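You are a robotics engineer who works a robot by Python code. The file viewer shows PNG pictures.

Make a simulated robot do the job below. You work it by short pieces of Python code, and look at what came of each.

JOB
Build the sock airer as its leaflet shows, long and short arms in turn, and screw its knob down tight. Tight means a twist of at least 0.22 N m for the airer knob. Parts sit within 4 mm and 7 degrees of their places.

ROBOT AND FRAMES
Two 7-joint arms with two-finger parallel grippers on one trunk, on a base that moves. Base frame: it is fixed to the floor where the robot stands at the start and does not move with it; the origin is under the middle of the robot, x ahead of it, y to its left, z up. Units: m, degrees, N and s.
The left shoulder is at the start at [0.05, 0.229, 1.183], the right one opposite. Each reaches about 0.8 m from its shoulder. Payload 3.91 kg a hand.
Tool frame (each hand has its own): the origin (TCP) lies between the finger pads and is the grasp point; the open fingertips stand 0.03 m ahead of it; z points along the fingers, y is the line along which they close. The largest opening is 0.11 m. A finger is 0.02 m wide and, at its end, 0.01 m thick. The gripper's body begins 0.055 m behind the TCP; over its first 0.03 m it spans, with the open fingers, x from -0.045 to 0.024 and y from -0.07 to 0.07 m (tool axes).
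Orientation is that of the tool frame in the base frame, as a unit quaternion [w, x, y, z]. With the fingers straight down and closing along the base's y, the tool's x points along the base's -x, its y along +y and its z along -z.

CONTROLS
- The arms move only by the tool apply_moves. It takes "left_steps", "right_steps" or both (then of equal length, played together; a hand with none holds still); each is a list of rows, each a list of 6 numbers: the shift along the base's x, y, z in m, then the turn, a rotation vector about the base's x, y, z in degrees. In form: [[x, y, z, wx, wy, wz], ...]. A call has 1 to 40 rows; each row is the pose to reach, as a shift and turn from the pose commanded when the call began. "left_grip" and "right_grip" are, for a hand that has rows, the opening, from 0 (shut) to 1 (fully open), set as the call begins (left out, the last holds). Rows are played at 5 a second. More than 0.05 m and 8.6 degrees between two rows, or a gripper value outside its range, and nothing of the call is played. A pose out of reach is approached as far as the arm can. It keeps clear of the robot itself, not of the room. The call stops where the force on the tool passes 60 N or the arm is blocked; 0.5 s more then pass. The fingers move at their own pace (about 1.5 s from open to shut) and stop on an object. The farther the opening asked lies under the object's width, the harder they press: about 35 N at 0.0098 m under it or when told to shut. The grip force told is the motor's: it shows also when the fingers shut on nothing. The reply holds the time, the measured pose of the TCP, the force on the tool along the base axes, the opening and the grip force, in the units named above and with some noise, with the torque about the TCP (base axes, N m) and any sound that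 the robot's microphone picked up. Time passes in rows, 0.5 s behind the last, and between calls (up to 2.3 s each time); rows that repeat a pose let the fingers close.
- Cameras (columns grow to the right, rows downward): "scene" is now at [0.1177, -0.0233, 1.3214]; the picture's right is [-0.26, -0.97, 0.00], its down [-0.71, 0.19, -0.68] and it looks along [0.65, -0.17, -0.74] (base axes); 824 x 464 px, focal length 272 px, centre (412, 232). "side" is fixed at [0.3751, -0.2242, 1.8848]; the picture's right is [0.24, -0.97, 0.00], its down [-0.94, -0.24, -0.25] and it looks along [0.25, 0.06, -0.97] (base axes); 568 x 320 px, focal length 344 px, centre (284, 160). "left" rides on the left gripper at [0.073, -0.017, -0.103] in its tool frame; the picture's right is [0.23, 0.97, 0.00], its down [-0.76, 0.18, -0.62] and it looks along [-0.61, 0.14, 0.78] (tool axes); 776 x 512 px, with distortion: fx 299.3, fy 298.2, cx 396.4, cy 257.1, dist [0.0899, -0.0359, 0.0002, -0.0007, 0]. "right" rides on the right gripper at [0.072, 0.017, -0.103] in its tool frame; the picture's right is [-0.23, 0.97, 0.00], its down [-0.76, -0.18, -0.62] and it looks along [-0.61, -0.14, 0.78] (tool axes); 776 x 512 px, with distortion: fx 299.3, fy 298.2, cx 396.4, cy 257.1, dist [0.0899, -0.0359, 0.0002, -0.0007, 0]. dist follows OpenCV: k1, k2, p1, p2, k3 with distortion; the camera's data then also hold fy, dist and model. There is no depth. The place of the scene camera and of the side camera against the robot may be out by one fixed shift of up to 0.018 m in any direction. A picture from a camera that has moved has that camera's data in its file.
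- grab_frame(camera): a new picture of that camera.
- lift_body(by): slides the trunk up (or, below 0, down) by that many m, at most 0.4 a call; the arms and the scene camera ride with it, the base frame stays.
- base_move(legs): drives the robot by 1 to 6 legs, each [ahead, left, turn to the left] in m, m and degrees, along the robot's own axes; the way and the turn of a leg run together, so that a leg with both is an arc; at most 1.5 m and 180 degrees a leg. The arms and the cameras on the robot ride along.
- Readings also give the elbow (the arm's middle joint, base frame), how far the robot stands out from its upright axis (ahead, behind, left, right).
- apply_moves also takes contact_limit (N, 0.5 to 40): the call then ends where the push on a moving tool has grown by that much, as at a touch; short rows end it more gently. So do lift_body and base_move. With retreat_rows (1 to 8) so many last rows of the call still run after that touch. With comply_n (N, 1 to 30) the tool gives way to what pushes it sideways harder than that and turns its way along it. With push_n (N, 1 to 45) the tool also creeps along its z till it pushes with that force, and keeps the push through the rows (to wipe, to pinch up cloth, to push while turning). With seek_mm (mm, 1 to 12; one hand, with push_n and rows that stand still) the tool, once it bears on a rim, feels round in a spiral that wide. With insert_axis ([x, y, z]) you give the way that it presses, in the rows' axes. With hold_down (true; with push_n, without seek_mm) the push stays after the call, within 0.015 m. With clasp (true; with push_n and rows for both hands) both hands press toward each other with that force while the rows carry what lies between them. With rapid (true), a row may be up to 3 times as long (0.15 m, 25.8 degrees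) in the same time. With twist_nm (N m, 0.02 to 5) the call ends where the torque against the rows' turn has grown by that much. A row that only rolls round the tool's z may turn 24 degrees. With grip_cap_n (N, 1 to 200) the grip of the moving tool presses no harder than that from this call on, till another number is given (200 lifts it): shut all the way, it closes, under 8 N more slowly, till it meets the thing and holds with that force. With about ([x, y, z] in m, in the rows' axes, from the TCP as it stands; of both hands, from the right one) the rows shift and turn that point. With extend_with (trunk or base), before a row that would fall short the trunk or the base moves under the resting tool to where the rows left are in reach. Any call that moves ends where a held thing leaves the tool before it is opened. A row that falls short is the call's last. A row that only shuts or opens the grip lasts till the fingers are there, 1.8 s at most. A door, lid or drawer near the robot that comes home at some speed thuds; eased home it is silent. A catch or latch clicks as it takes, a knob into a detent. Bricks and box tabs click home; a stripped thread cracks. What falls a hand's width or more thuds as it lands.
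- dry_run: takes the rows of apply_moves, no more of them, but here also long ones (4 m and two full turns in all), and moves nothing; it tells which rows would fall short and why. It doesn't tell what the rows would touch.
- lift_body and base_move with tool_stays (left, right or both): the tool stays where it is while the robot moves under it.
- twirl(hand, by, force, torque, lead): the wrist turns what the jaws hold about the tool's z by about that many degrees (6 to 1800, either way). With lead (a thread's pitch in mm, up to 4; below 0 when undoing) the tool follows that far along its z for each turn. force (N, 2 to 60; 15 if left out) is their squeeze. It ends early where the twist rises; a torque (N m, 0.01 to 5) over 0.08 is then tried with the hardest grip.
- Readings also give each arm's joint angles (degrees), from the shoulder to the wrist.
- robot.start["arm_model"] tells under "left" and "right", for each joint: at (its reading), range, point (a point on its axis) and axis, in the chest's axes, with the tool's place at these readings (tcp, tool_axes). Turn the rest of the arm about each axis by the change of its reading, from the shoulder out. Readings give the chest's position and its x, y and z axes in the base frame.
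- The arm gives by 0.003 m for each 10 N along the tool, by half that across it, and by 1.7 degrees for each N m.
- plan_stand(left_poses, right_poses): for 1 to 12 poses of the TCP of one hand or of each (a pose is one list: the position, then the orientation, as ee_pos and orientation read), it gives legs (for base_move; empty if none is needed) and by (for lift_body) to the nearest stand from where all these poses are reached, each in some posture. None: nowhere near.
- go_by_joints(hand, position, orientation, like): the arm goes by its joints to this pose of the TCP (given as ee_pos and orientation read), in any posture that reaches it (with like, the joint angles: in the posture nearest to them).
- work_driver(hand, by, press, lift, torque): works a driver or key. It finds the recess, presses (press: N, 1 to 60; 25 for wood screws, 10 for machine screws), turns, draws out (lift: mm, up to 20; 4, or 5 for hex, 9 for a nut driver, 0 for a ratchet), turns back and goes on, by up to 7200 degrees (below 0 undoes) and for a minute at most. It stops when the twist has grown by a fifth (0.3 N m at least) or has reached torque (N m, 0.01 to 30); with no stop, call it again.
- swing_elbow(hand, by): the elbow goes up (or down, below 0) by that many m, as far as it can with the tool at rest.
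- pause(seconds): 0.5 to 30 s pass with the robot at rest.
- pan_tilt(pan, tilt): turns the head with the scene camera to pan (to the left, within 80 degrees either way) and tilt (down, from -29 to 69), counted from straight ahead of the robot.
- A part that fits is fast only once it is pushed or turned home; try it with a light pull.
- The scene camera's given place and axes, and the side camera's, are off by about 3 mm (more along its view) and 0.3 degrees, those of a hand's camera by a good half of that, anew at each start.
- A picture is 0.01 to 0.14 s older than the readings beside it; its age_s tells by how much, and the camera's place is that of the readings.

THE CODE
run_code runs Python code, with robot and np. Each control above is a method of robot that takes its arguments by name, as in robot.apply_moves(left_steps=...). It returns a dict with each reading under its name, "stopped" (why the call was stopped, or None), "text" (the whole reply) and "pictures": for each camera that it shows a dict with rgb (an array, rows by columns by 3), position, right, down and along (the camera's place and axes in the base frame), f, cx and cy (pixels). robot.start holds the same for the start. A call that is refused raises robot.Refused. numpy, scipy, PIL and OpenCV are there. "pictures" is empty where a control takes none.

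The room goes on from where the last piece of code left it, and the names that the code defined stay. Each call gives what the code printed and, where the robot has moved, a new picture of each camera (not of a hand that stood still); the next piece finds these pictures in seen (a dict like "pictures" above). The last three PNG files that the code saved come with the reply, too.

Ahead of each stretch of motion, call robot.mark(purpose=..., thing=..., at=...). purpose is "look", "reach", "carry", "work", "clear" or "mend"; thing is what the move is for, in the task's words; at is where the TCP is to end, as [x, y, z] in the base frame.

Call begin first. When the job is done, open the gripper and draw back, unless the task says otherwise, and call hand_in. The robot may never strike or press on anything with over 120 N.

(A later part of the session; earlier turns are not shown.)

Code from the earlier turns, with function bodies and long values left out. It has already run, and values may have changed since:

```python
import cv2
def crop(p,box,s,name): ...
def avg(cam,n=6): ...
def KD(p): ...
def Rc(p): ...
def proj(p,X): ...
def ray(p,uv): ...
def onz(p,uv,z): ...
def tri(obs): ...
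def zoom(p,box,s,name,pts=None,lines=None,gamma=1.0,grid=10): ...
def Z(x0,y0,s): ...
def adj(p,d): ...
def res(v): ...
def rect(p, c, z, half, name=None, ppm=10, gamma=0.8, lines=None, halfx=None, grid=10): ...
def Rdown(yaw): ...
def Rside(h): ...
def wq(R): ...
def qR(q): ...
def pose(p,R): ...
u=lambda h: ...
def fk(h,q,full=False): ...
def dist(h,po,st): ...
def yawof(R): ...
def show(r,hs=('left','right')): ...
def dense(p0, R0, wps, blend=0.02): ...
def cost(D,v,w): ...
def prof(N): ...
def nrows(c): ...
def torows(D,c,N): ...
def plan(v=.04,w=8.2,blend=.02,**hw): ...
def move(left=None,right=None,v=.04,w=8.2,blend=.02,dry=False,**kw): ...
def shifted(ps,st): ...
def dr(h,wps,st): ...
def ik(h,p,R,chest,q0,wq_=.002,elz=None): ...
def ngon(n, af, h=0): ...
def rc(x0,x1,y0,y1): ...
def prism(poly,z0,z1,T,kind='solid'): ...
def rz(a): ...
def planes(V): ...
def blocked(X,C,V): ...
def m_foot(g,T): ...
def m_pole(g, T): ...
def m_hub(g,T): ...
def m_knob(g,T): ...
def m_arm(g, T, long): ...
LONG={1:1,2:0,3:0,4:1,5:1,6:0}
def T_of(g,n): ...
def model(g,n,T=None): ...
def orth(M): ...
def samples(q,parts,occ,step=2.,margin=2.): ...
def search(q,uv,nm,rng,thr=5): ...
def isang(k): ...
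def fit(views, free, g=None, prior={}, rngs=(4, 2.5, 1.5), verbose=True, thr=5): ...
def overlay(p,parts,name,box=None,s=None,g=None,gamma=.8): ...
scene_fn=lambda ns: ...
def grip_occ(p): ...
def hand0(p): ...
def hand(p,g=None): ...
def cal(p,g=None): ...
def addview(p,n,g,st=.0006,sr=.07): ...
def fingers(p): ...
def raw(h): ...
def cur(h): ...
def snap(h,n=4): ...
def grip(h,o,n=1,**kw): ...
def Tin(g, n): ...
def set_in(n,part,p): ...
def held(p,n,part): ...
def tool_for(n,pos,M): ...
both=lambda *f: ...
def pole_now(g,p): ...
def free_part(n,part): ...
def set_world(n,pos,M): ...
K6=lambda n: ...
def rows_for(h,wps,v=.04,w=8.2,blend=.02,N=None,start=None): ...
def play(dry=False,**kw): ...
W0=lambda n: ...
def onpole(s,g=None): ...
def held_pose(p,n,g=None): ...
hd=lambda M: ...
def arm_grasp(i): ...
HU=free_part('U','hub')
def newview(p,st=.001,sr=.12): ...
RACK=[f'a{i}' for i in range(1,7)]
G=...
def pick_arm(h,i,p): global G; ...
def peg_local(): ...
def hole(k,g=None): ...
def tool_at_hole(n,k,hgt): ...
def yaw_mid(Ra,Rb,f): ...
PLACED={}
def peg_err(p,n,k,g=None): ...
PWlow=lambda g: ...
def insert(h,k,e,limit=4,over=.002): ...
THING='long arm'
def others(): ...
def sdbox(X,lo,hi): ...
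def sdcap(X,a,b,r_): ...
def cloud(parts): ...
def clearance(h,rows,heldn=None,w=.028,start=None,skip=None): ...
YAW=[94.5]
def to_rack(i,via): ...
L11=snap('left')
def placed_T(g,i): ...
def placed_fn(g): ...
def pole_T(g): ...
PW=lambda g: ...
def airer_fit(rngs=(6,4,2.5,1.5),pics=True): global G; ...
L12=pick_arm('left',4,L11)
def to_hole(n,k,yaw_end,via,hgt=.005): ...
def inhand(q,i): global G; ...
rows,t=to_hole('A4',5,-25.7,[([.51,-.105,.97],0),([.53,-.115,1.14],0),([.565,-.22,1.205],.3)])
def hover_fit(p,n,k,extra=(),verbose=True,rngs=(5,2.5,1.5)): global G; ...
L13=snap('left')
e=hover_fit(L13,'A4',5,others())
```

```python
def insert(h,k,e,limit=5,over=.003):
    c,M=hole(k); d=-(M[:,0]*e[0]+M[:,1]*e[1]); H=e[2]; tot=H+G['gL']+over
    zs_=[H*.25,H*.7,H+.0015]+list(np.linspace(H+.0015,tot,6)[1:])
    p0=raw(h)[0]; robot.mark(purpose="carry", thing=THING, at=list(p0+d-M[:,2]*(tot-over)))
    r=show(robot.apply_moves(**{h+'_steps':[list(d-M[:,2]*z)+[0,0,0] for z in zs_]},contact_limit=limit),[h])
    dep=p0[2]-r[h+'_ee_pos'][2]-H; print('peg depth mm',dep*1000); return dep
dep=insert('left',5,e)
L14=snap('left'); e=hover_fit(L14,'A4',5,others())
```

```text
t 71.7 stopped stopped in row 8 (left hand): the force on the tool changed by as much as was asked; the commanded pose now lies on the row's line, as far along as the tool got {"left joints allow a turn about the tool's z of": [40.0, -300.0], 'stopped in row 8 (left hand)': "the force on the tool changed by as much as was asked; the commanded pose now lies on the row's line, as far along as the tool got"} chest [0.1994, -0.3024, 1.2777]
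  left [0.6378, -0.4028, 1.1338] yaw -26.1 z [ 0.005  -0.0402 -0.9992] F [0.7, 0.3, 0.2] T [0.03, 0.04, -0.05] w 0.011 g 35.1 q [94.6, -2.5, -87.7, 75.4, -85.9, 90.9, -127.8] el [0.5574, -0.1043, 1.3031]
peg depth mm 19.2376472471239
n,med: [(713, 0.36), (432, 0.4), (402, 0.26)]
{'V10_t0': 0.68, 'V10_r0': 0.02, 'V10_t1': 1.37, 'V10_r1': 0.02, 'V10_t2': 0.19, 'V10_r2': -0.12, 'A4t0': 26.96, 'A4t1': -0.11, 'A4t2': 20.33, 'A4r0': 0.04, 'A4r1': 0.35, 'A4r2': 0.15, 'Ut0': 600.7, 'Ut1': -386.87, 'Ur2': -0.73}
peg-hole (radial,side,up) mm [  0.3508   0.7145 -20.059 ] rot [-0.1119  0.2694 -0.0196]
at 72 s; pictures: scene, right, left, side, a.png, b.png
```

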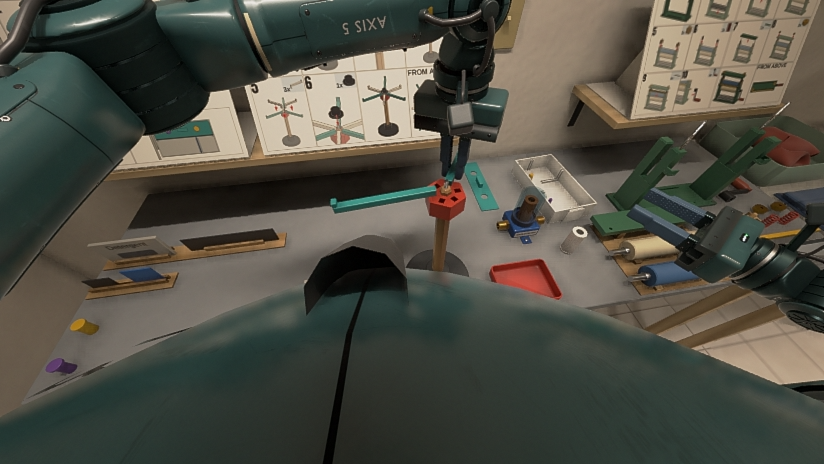

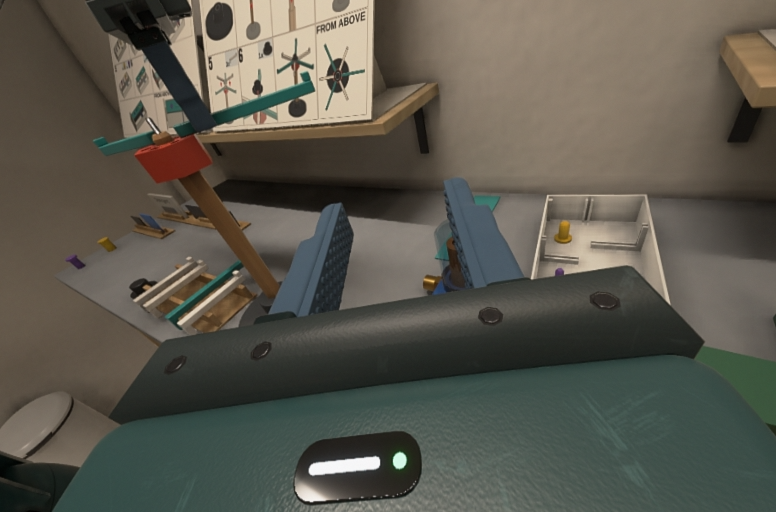

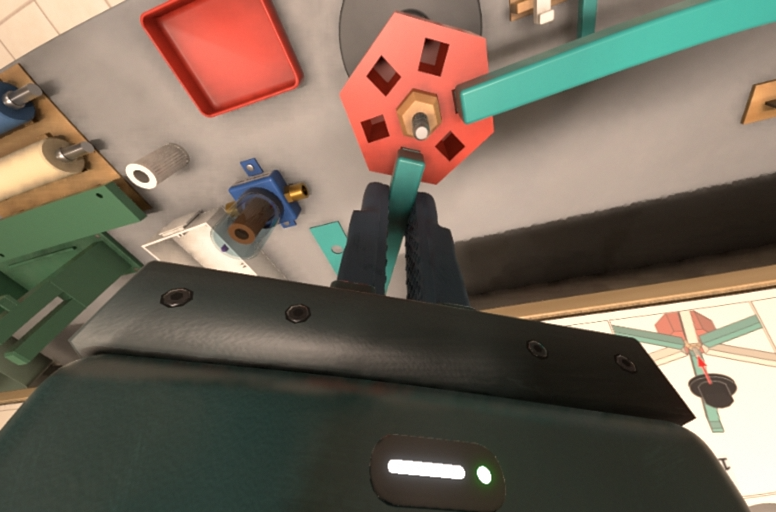

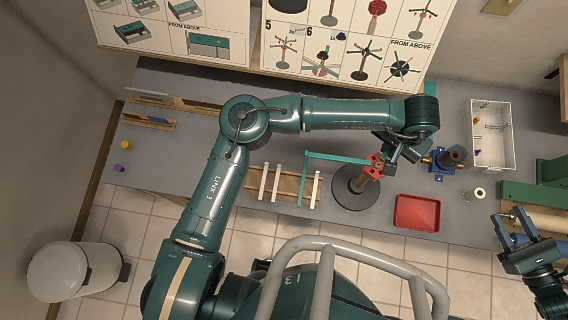

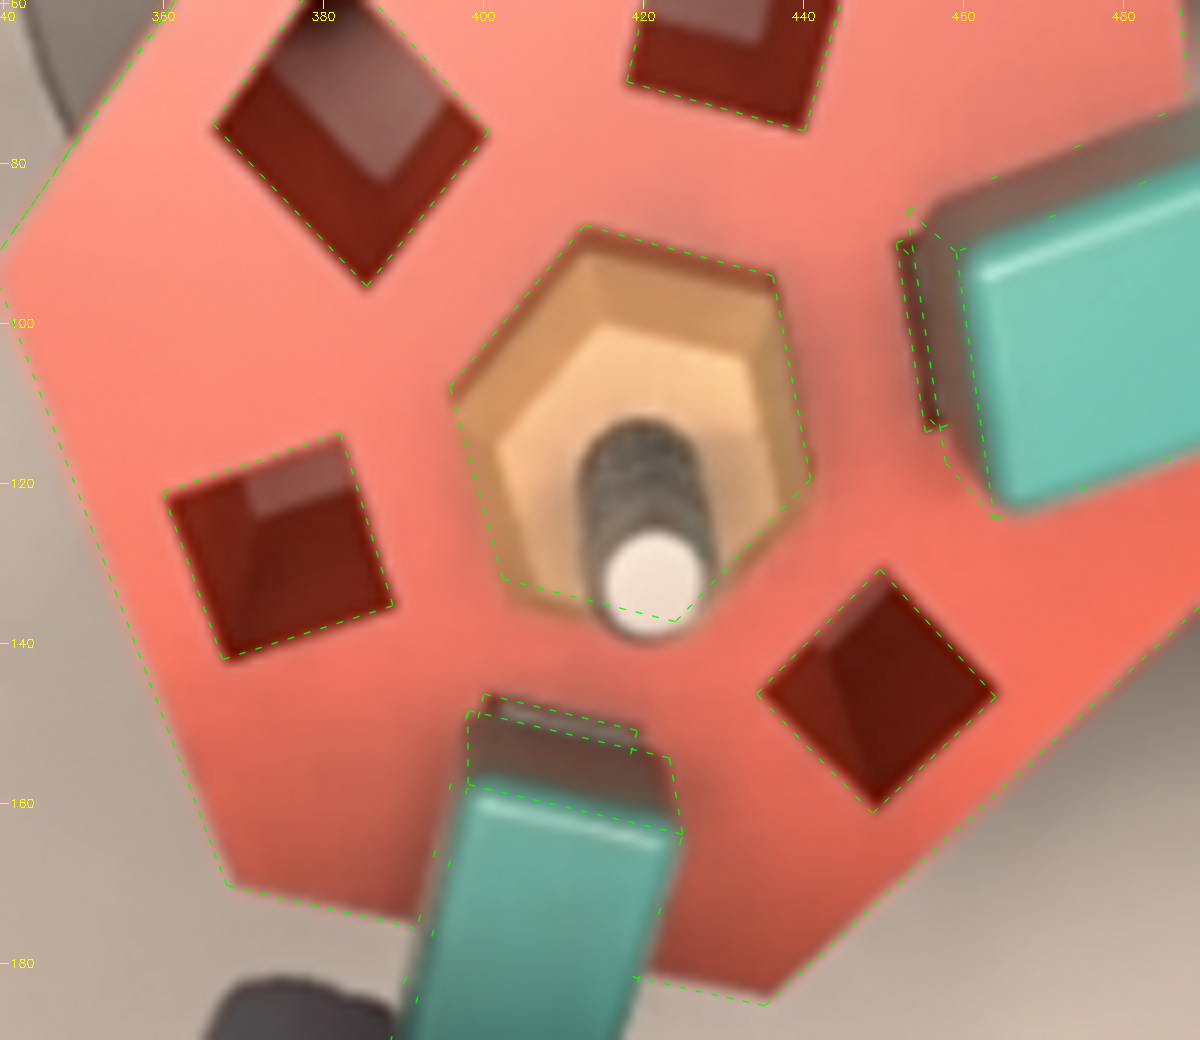

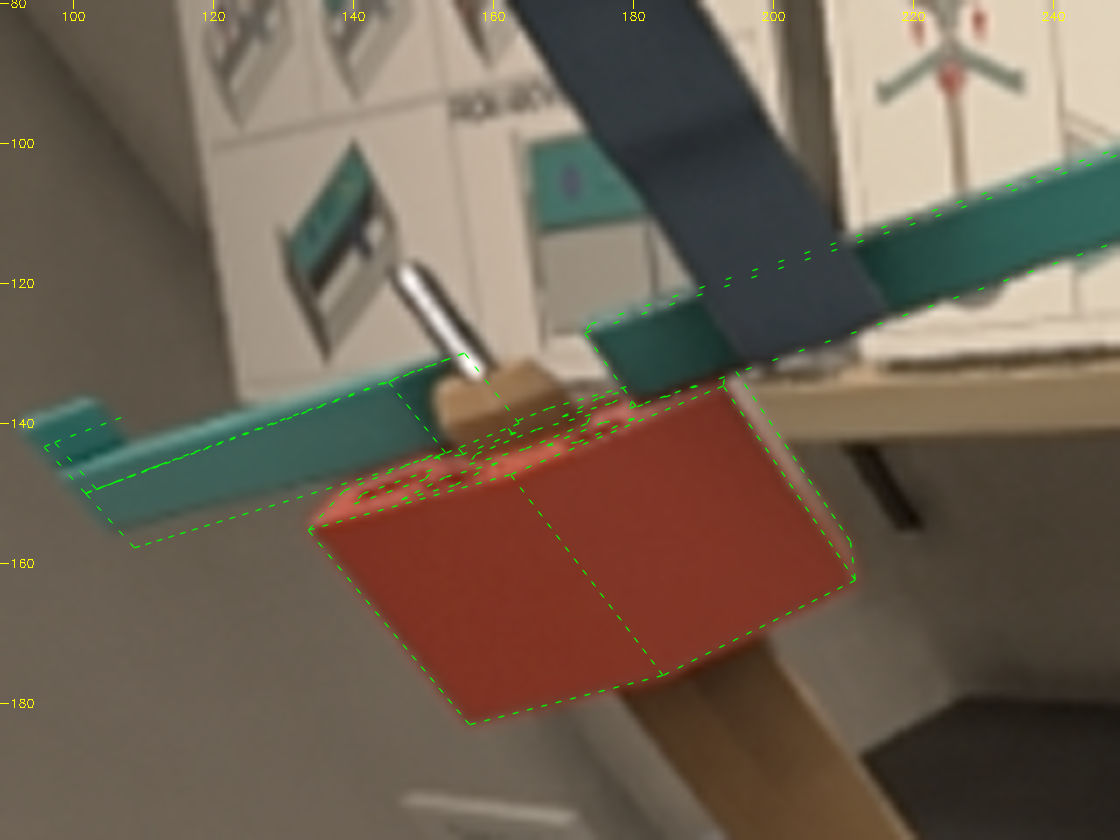

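```python
PLACED[4]=5
def to_rack(i,via):
    p0,R0=cur('left'); ga,Ra=arm_grasp(i); y0=YAW[0]; y1=yawof(Ra); Y=lambda f:Rdown(y0+(y1-y0)*f)
    wps=[(p0+[0,0,.055],R0)]+[(np.array(p),Y(f)) for p,f in via]+[(ga+[-.003,.01,.05],Ra),(ga+[0,0,.024],Ra)]
    return rows_for('left',wps,blend=.03)
rows=to_rack(5,[([.55,-.23,1.195],.6),([.515,-.115,1.11],1),([.508,-.115,.97],1)])
clearance('left',rows); play(dry=True,left_steps=rows)
```

```text
fing8 fing9 fing20 fing34 fing29 fing32 fing33 fing39 fing49 fing54 fing57 fing60 fing57 fing59 fing55 fing51 fing47 fing49 fing57 fing70 body70 body63 body50 body42 body40 body40 body40 body41 body32 body25 body23 body25 wrist27 wrist22 wrist21 wrist20 wrist20 fing17
19 rows: every row is in reach
at 72 s; pictures: scene, side
```

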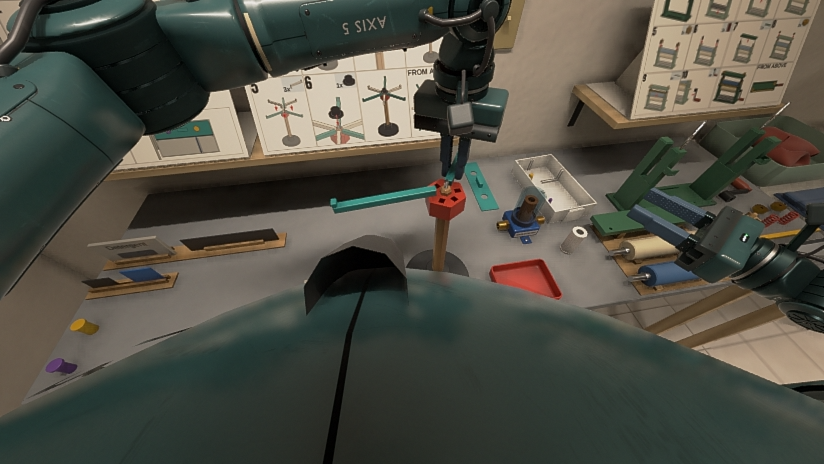

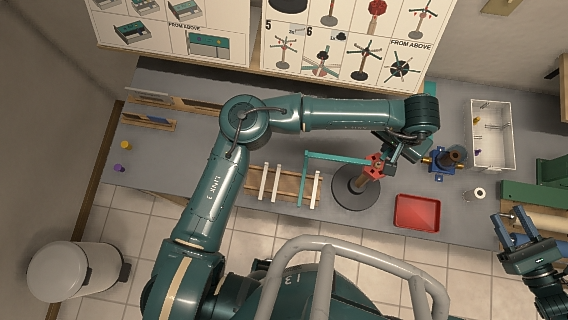

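```python
robot.mark(purpose="clear", thing="long arm", at=list(raw('left')[0])); r=grip('left',.25)
robot.mark(purpose="reach", thing="long arm", at=list(arm_grasp(5)[0]))
r=play(left_steps=rows)
L15=snap('left'); G['Ut0']+=.002; G['Ut1']-=.002; G['Ur0']=-1.;G['Ur1']=1.5
_=airer_fit()
```

```text
t 72.3 stopped None {'left_mean force': [-0.28, 0.02, 0.57], 'right_mean force': [0.28, 0.13, -0.12], "left joints allow a turn about the tool's z of": [40.0, -300.0]} chest [0.1996, -0.3025, 1.2778]
  left [0.6378, -0.4029, 1.1337] yaw -25.9 z [ 0.0051 -0.0402 -0.9992] F [-0.2, -0.6, 0.7] T [-0.02, -0.01, -0.01] w 0.0277 g 0.1 q [94.6, -2.5, -87.7, 75.5, -85.9, 90.9, -127.8] el [0.5574, -0.1043, 1.3031]
t 76.7 stopped None {"left joints allow a turn about the tool's z of": [100.0, -290.0]} chest [0.1996, -0.3025, 1.2777]
  left [0.5201, -0.2343, 0.9078] yaw 4.6 z [ 0.0058  0.0042 -1.    ] F [1.1, -0.3, -0.2] T [0.03, 0.02, -0.01] w 0.0277 g 0.0 q [67.2, 28.6, -101.9, 114.7, -118.5, 79.0, -84.2] el [0.5081, 0.061, 1.1658]
n,med: [(473, 0.28), (416, 0.2), (368, 0.15)]
{'Ut0': 603.44, 'Ut1': -388.57, 'Ut2': 1072.16, 'Ur0': -1.08, 'Ur1': 1.96, 'Ur2': 0.19, 'd1h': 3.57, 'e1h': -0.28, 'd4h': 2.59, 'e4h': 0.33}
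at 77 s; pictures: scene, left, side, b.png, c.png
```

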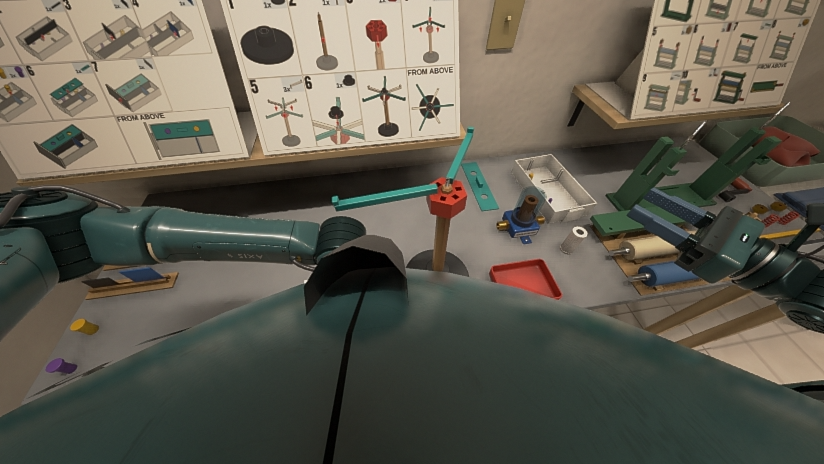

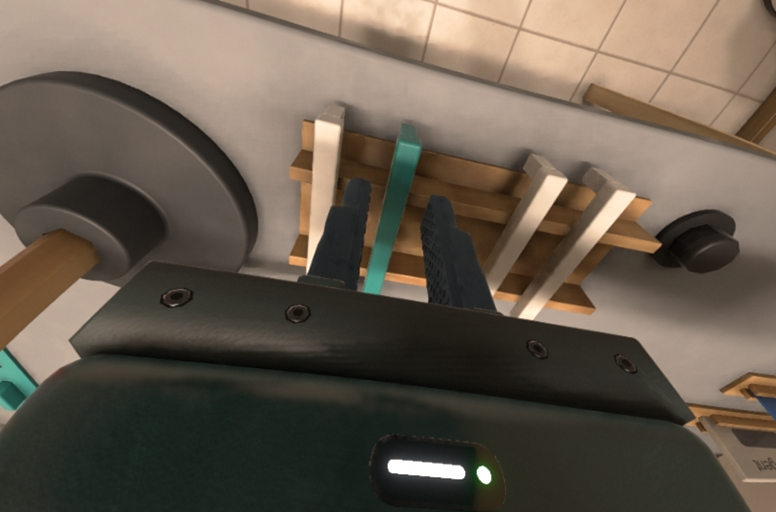

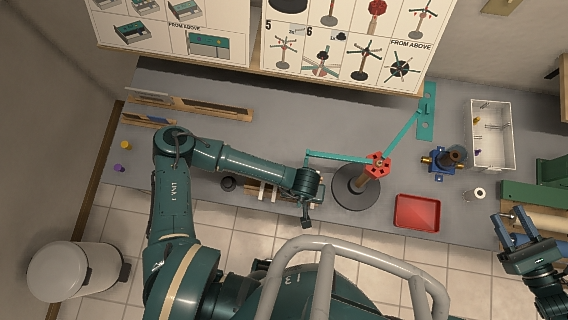

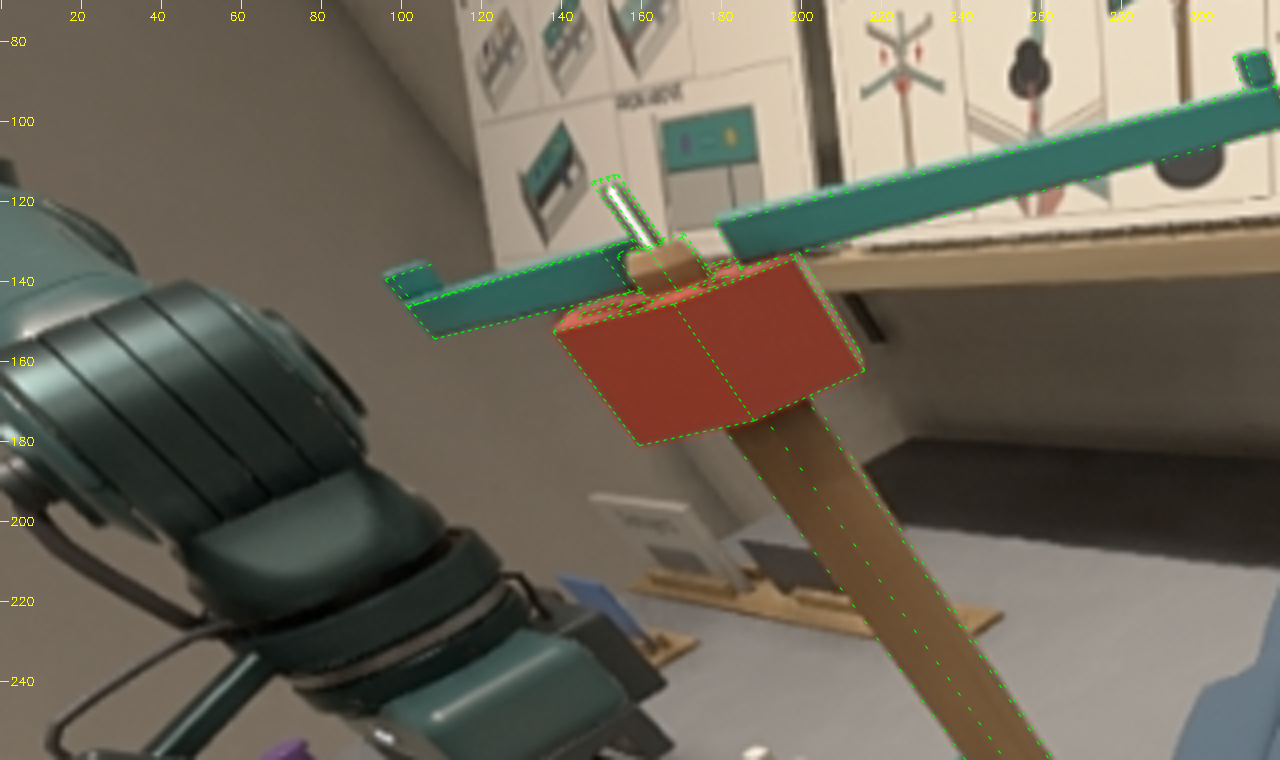

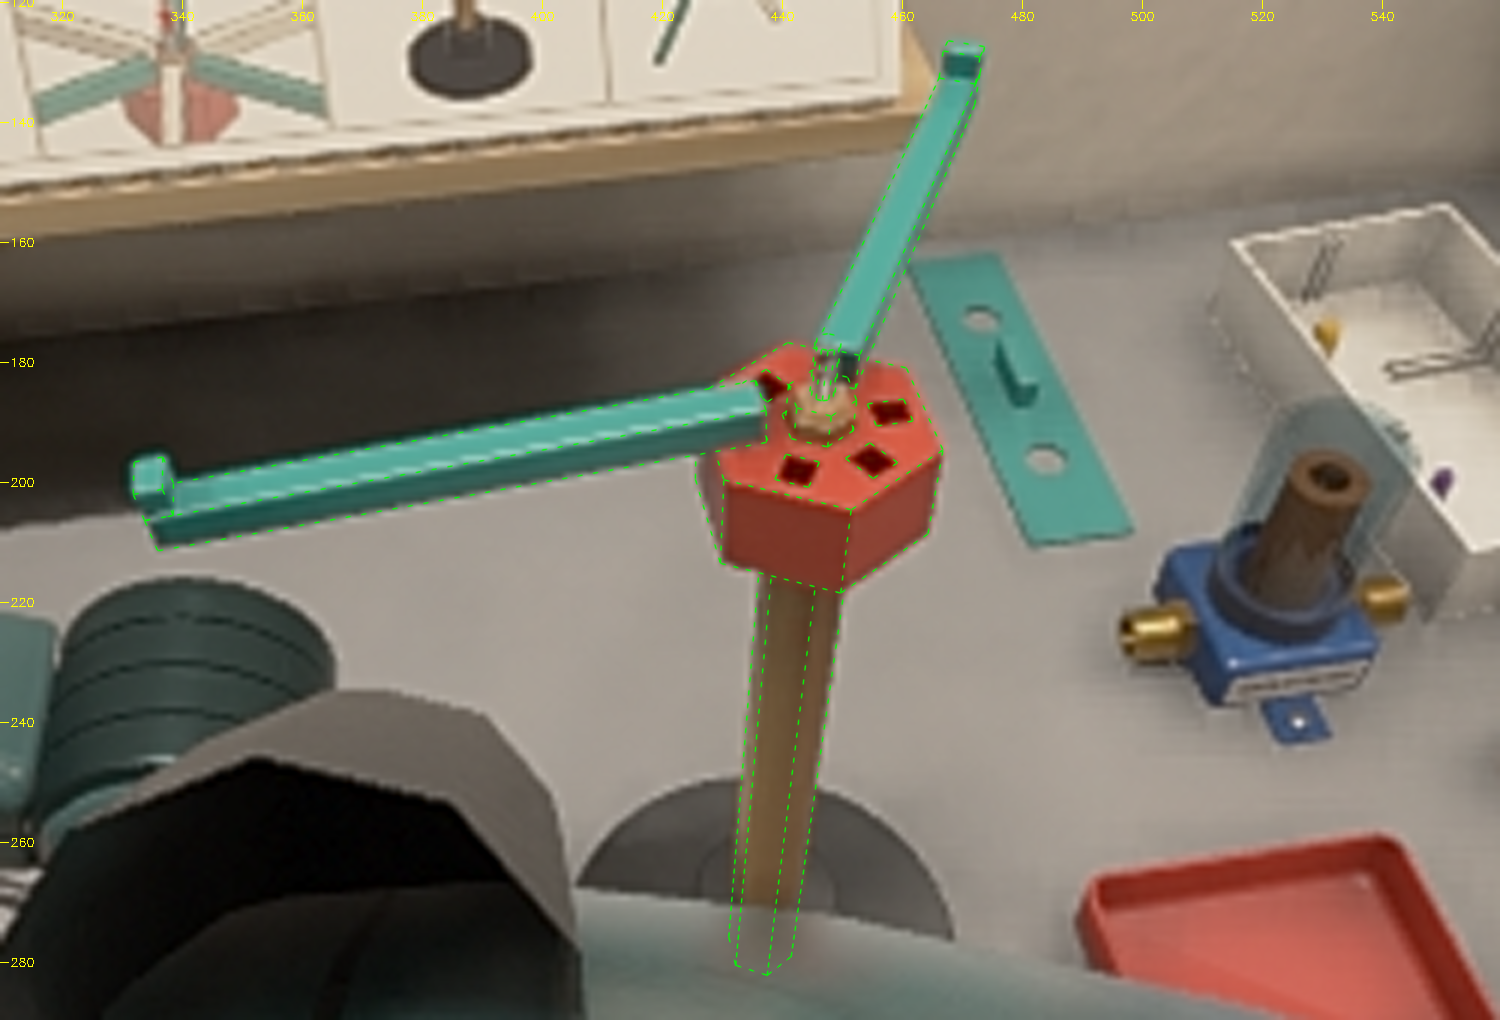

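```python
def pick_arm(h,i,p):
    global G
    pr=newview(p); G=fit([(p,scene_fn(RACK+['foot','knob']))],list(pr),prior=pr,rngs=(5,2.5,1.5))
    ga,Ra=arm_grasp(i); robot.mark(purpose="reach", thing="long arm" if LONG[i] else "short arm", at=list(ga))
    r=move(**{h:[(ga,Ra)]},v=.01,contact_limit=6)
    r=grip(h,0); q=snap(h); RACK.remove(f'a{i}'); inhand(q,i)
    return q
L16=pick_arm('left',5,L15)
rows,t=to_hole('A5',3,214.8,[([.515,-.105,.965],.12),([.545,-.11,1.14],.38),([.585,-.22,1.205],.62)])
clearance('left',rows,'A5',w=.011); play(dry=True,left_steps=rows); print(np.array(rows)[-9:])
```

```text
n,med: [(889, 0.37)]
{'V11_t0': -0.48, 'V11_r0': -0.05, 'V11_t1': -0.08, 'V11_r1': 0.06, 'V11_t2': 0.83, 'V11_r2': 0.1}
t 78.1 stopped None {"left joints allow a turn about the tool's z of": [100.0, -300.0]} chest [0.1995, -0.3026, 1.2777]
  left [0.5197, -0.2343, 0.8818] yaw 4.6 z [ 0.0038  0.0042 -1.    ] F [-0.6, -0.9, 0.4] T [-0.06, 0.0, 0.01] w 0.0278 g 0.4 q [64.7, 27.9, -103.6, 111.6, -121.2, 76.3, -85.1] el [0.504, 0.0529, 1.1544]
t 78.8 stopped None {'left_mean force': [-0.05, -0.55, 0.35], 'right_mean force': [0.06, -0.07, 0.2], "left joints allow a turn about the tool's z of": [100.0, -300.0]} chest [0.1996, -0.3025, 1.2777]
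  left [0.5196, -0.2342, 0.8818] yaw 4.6 z [ 0.0039  0.0022 -1.    ] F [-0.7, -1.4, -0.2] T [-0.03, -0.04, 0.02] w 0.0109 g 35.1 q [64.7, 27.9, -103.6, 111.6, -121.2, 76.3, -85.1] el [0.504, 0.0529, 1.1544]
n,med: [(703, 0.4)]
{'V12_t0': -0.03, 'V12_r0': -0.01, 'V12_t1': -0.5, 'V12_r1': 0.22, 'V12_t2': 1.18, 'V12_r2': 0.02}
n,med: [(72, 0.4)]
{'A5t0': 25.25, 'A5t1': -0.13, 'A5t2': 20.05, 'A5r0': 0.17, 'A5r1': 0.16, 'A5r2': -0.03}
fing17 fing17 wrist21 wrist21 wrist22 body27 body19 body18 body34 held49 body56 body60 body57 body54 body52 body51 body52 body54 body60 body68 body78 body90 held92 held89 held81 held73 held63 held54 held45 held37 held30 held26 held27 held31 held36 held41 held43 held47 held49 held49 held48 held47 held46 held46 held45 held44 held43 held43 held42 held41 held36 held31 held27 held25 held21 held19 held11 held9 held7 held6
30 rows: every row is in reach
[[  0.0614  -0.0587   0.3217   1.3187   0.3545 160.817 ]
 [  0.0603  -0.0779   0.3216   1.7254   0.4971 168.914 ]
 [  0.0591  -0.0971   0.3216   2.1599   0.65   177.01  ]
 [  0.058   -0.1163   0.3215   2.6252   0.8141 185.1048]
 [  0.0568  -0.1356   0.3214   3.125    0.9908 193.1981]
 [  0.0557  -0.1548   0.3213   3.6637   1.1819 201.2899]
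 [  0.0545  -0.1738   0.3139   4.2414   1.3873 209.3092]
 [  0.0544  -0.1761   0.2873   4.3135   1.4129 210.2654]
 [  0.0544  -0.1761   0.2762   4.3144   1.4132 210.2776]]
at 79 s; pictures: scene, left, side
```

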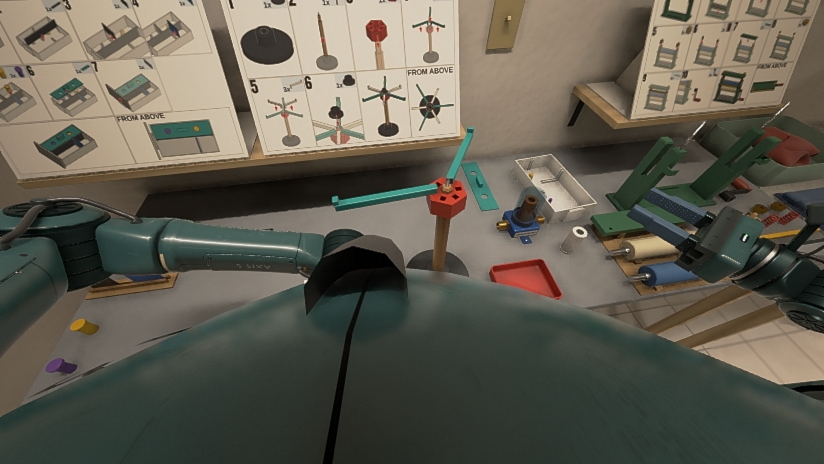

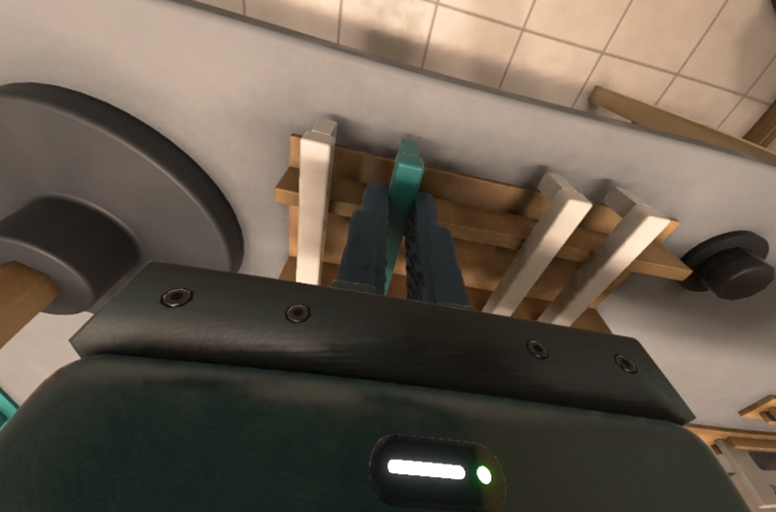

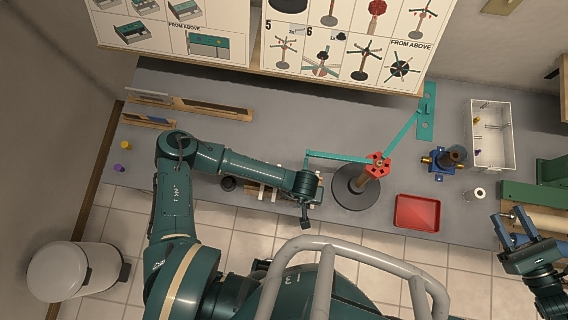

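```python
rows,t=to_hole('A5',3,214.8,[([.51,-.105,.955],.1),([.545,-.11,1.14],.38),([.585,-.22,1.205],.62)])
robot.mark(purpose="carry", thing="long arm", at=list(t)); r=play(left_steps=rows)
L17=snap('left'); e=hover_fit(L17,'A5',3,others())
```

```text
t 85.6 stopped None {"left joints allow a turn about the tool's z of": [290.0, -50.0]} chest [0.1996, -0.3025, 1.2775]
  left [0.5735, -0.4099, 1.157] yaw -145.1 z [-0.0345 -0.0234 -0.9991] F [-0.4, -0.7, -0.7] T [0.0, 0.01, 0.01] w 0.0109 g 34.8 q [102.8, -2.4, -91.4, 85.8, -75.1, 87.8, 122.8] el [0.5512, -0.1062, 1.3485]
n,med: [(669, 0.21), (595, 0.38), (467, 0.22)]
{'V13_t0': 0.9, 'V13_r0': 0.03, 'V13_t1': 1.1, 'V13_r1': -0.05, 'V13_t2': 0.08, 'V13_r2': -0.08, 'A5t0': 25.57, 'A5t1': -0.1, 'A5t2': 20.41, 'A5r0': 0.06, 'A5r1': -0.02, 'A5r2': -0.03, 'Ut0': 603.54, 'Ut1': -388.51, 'Ur2': 0.13}
peg-hole (radial,side,up) mm [-1.5261  0.0716  2.5806] rot [ 0.0003 -0.0522 -0.0351]
at 86 s; pictures: scene, left, side, a.png, b.png
```

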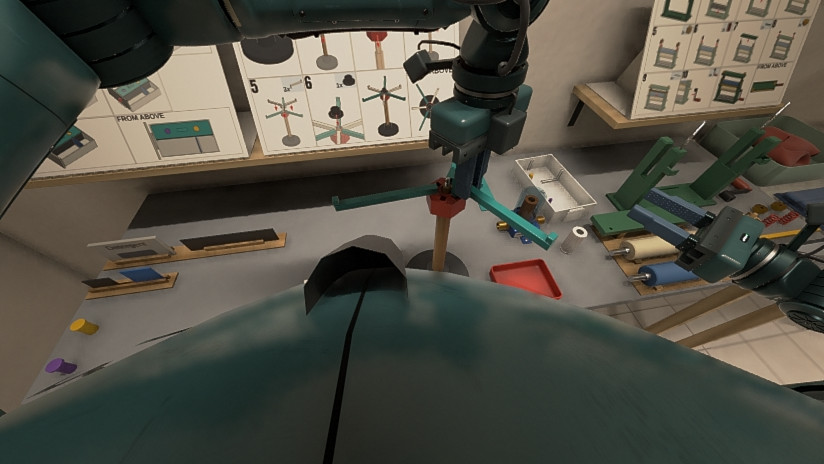

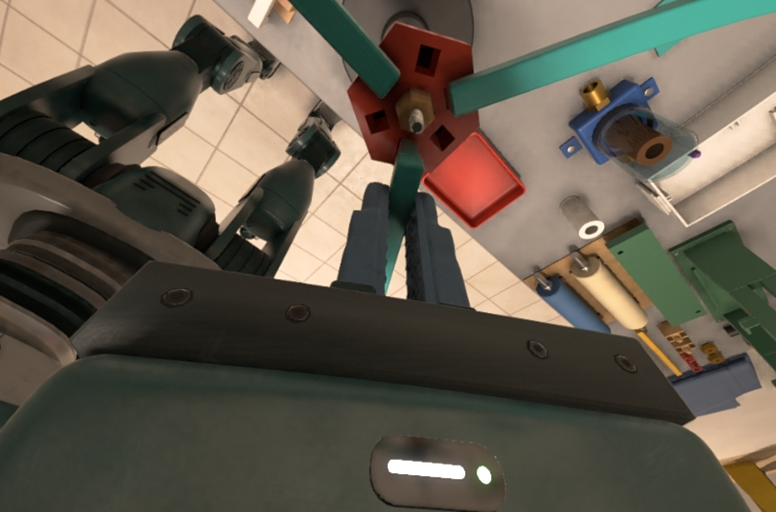

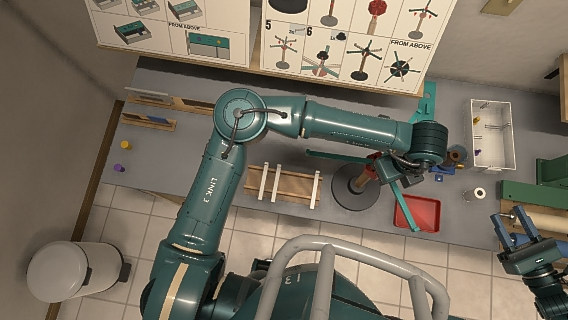

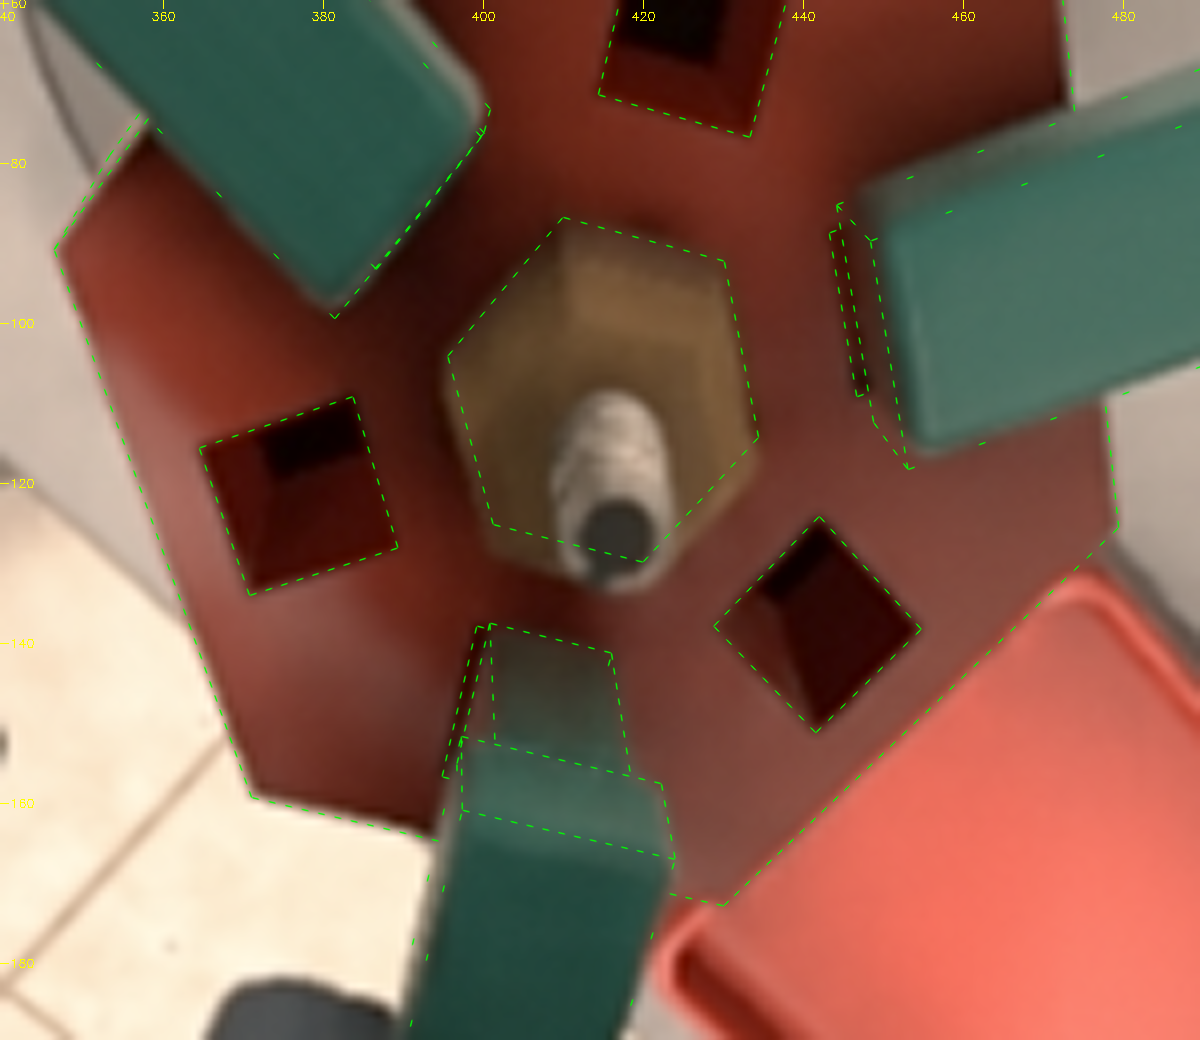

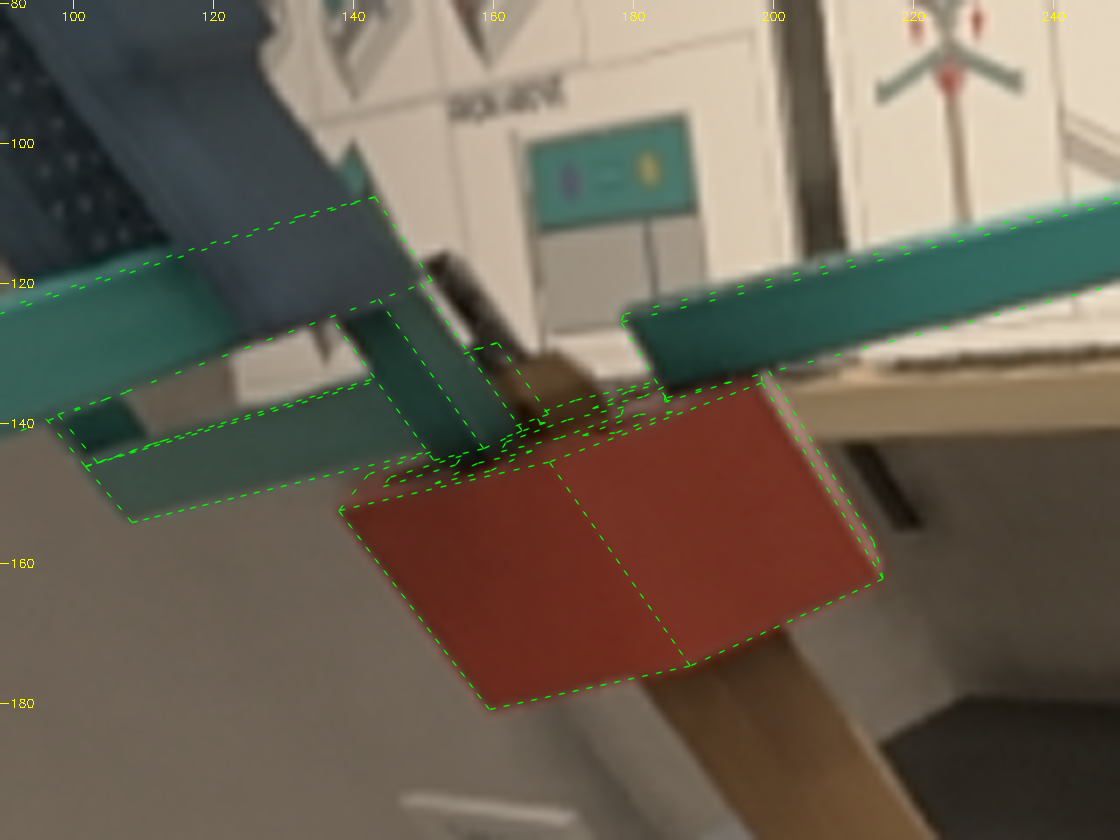

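```python
def insert(h,k,e,limit=5,over=.003):
    c,M=hole(k); d=-(M[:,0]*e[0]+M[:,1]*e[1]); H=e[2]; tot=H+G['gL']+over
    zs_=[max(0,H-.003)*.5,max(0,H-.0015),H+.0015]+list(np.linspace(H+.0015,tot,6)[1:])
    p0=raw(h)[0]; robot.mark(purpose="carry", thing=THING, at=list(p0+d-M[:,2]*(tot-over)))
    r=show(robot.apply_moves(**{h+'_steps':[list(d-M[:,2]*z)+[0,0,0] for z in zs_]},contact_limit=limit),[h])
    dep=p0[2]-r[h+'_ee_pos'][2]-H; print('peg depth mm',dep*1000); return dep
dep=insert('left',3,e)
L18=snap('left'); e=hover_fit(L18,'A5',3,others())
```

```text
t 87.5 stopped None {"left joints allow a turn about the tool's z of": [290.0, -50.0]} chest [0.1993, -0.3025, 1.2776]
  left [0.5724, -0.4112, 1.1324] yaw -145.1 z [-0.0326 -0.0228 -0.9992] F [0.0, -0.1, 2.9] T [0.02, -0.06, 0.0] w 0.0109 g 35.1 q [100.8, -2.8, -93.3, 86.5, -77.1, 85.6, 123.4] el [0.5541, -0.1069, 1.3373]
peg depth mm 22.019438702816455
n,med: [(659, 0.33), (491, 0.51), (444, 0.26)]
{'V14_t0': 1.09, 'V14_r0': -0.05, 'V14_t1': 1.24, 'V14_r1': 0.11, 'V14_t2': 1.61, 'V14_r2': -0.06, 'A5t0': 25.38, 'A5t1': 0.08, 'A5t2': 20.81, 'A5r0': 0.08, 'A5r1': 0.08, 'A5r2': 0.06, 'Ut0': 603.7, 'Ut1': -389.02, 'Ur2': -0.24}
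peg-hole (radial,side,up) mm [ -0.1982   0.6285 -20.3014] rot [ 0.0375 -0.0655  0.2108]
at 87 s; pictures: scene, left, side, a.png, b.png
```

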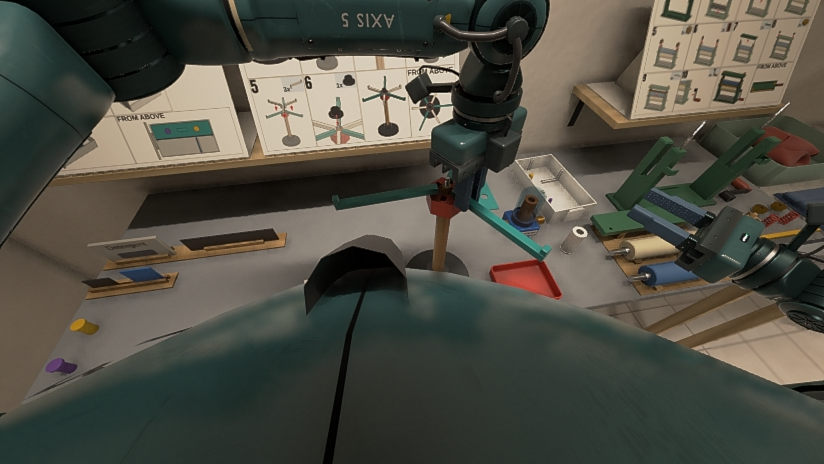

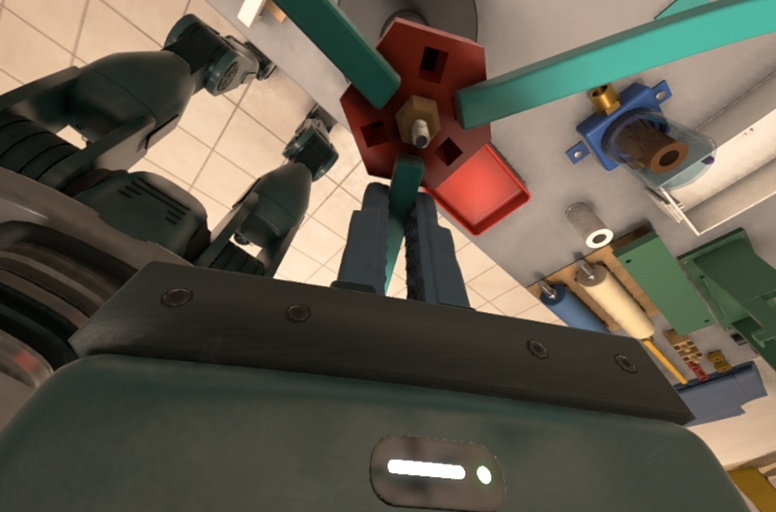

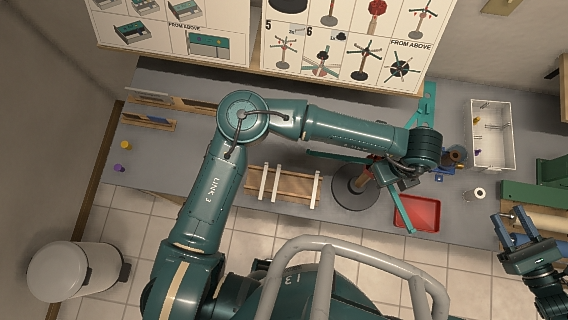

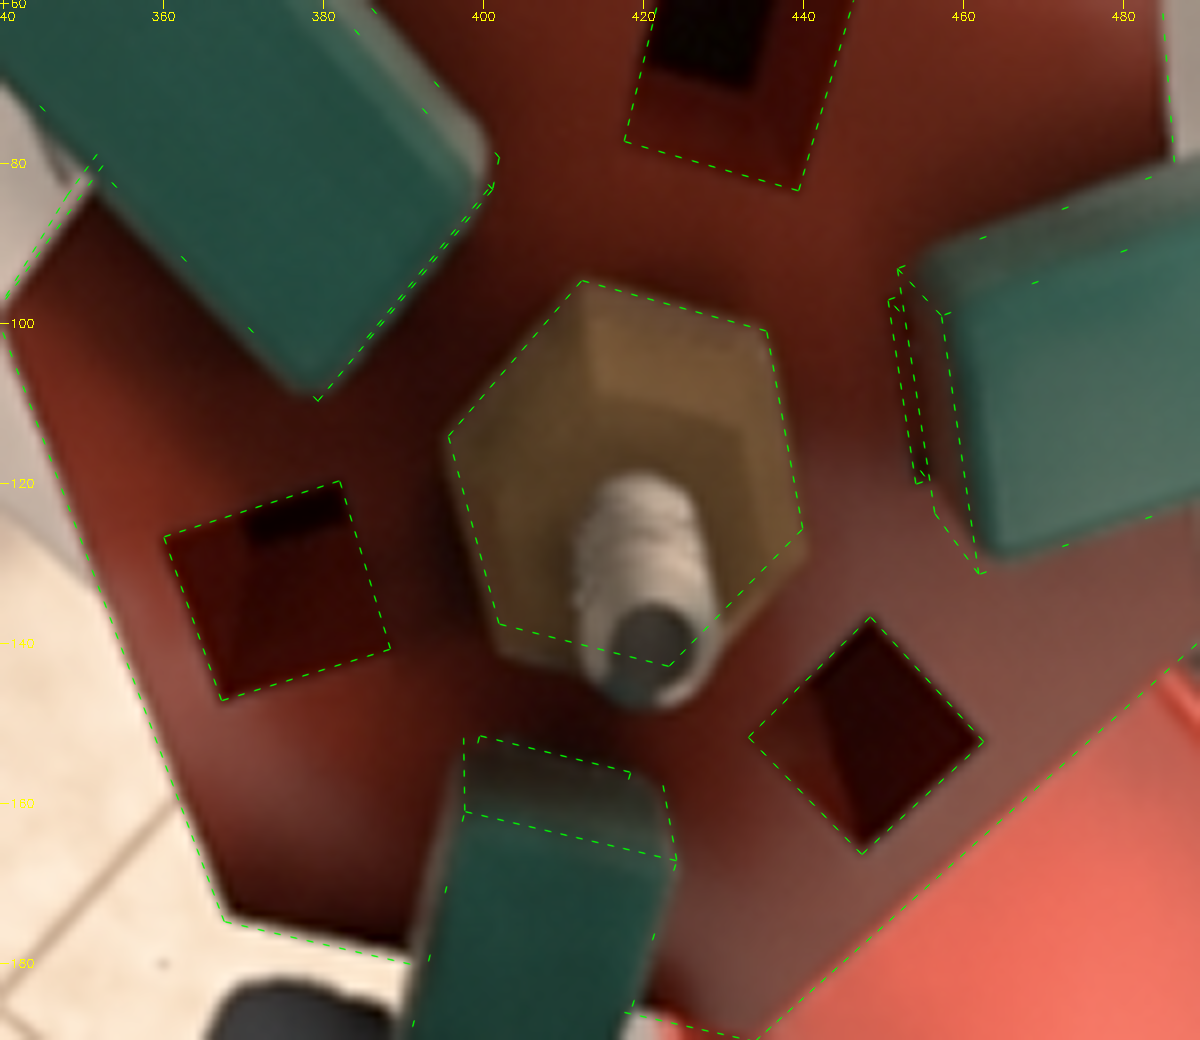

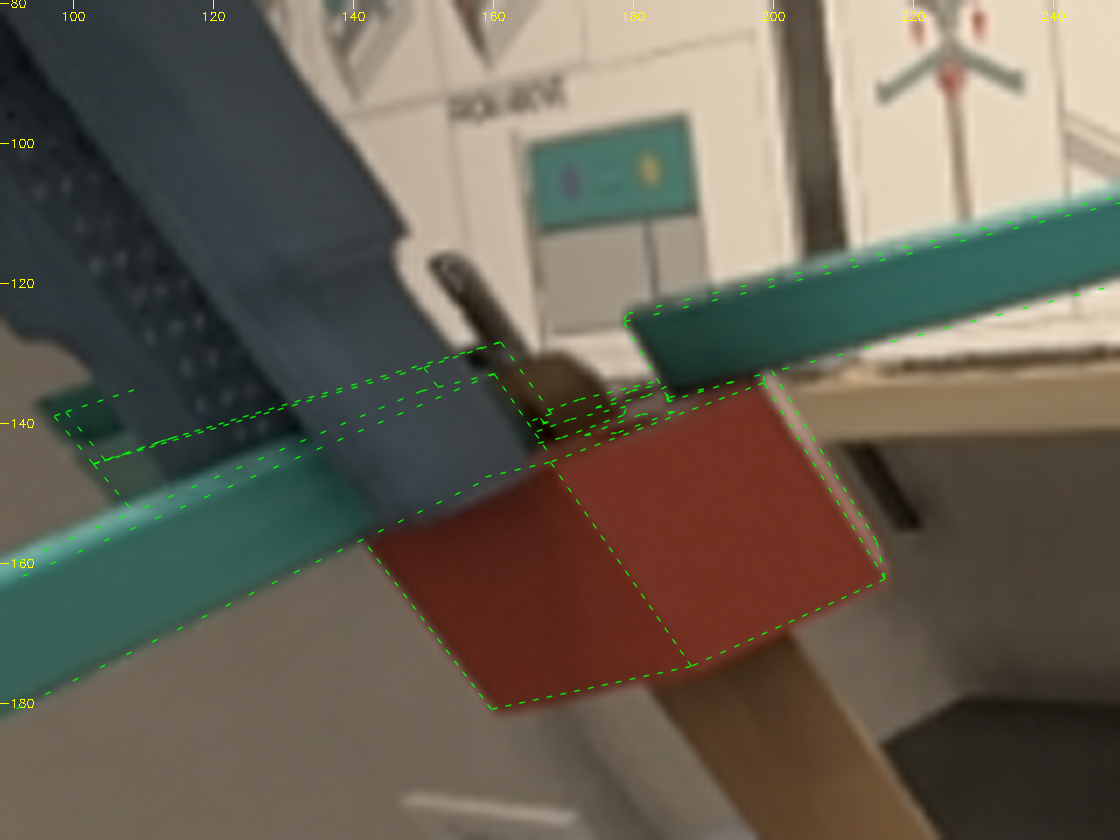

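```python
PLACED[5]=3
rows=to_rack(6,[([.575,-.23,1.2],.38),([.535,-.11,1.13],.64),([.508,-.11,.96],.93)])
clearance('left',rows); play(dry=True,left_steps=rows)
```

```text
fing8 fing9 fing21 fing35 fing35 fing37 fing36 fing36 fing36 fing38 fing41 fing46 fing51 fing56 fing57 fing58 fing60 fing61 fing62 fing60 fing58 fing58 fing58 fing58 fing54 fing51 fing48 fing46 fing47 fing50 fing54 fing59 fing65 fing71 fing78 fing86 fing92 fing98 body89 body80 body70 body62 body55 body51 body51 body52 body55 body57 body59 body60 body60 body60 body47 body35 body21 body22 body28 wrist27 wrist25 wrist25 wrist24 wrist23 fing21 fing17
32 rows: every row is in reach
at 87 s; pictures: scene, side
```

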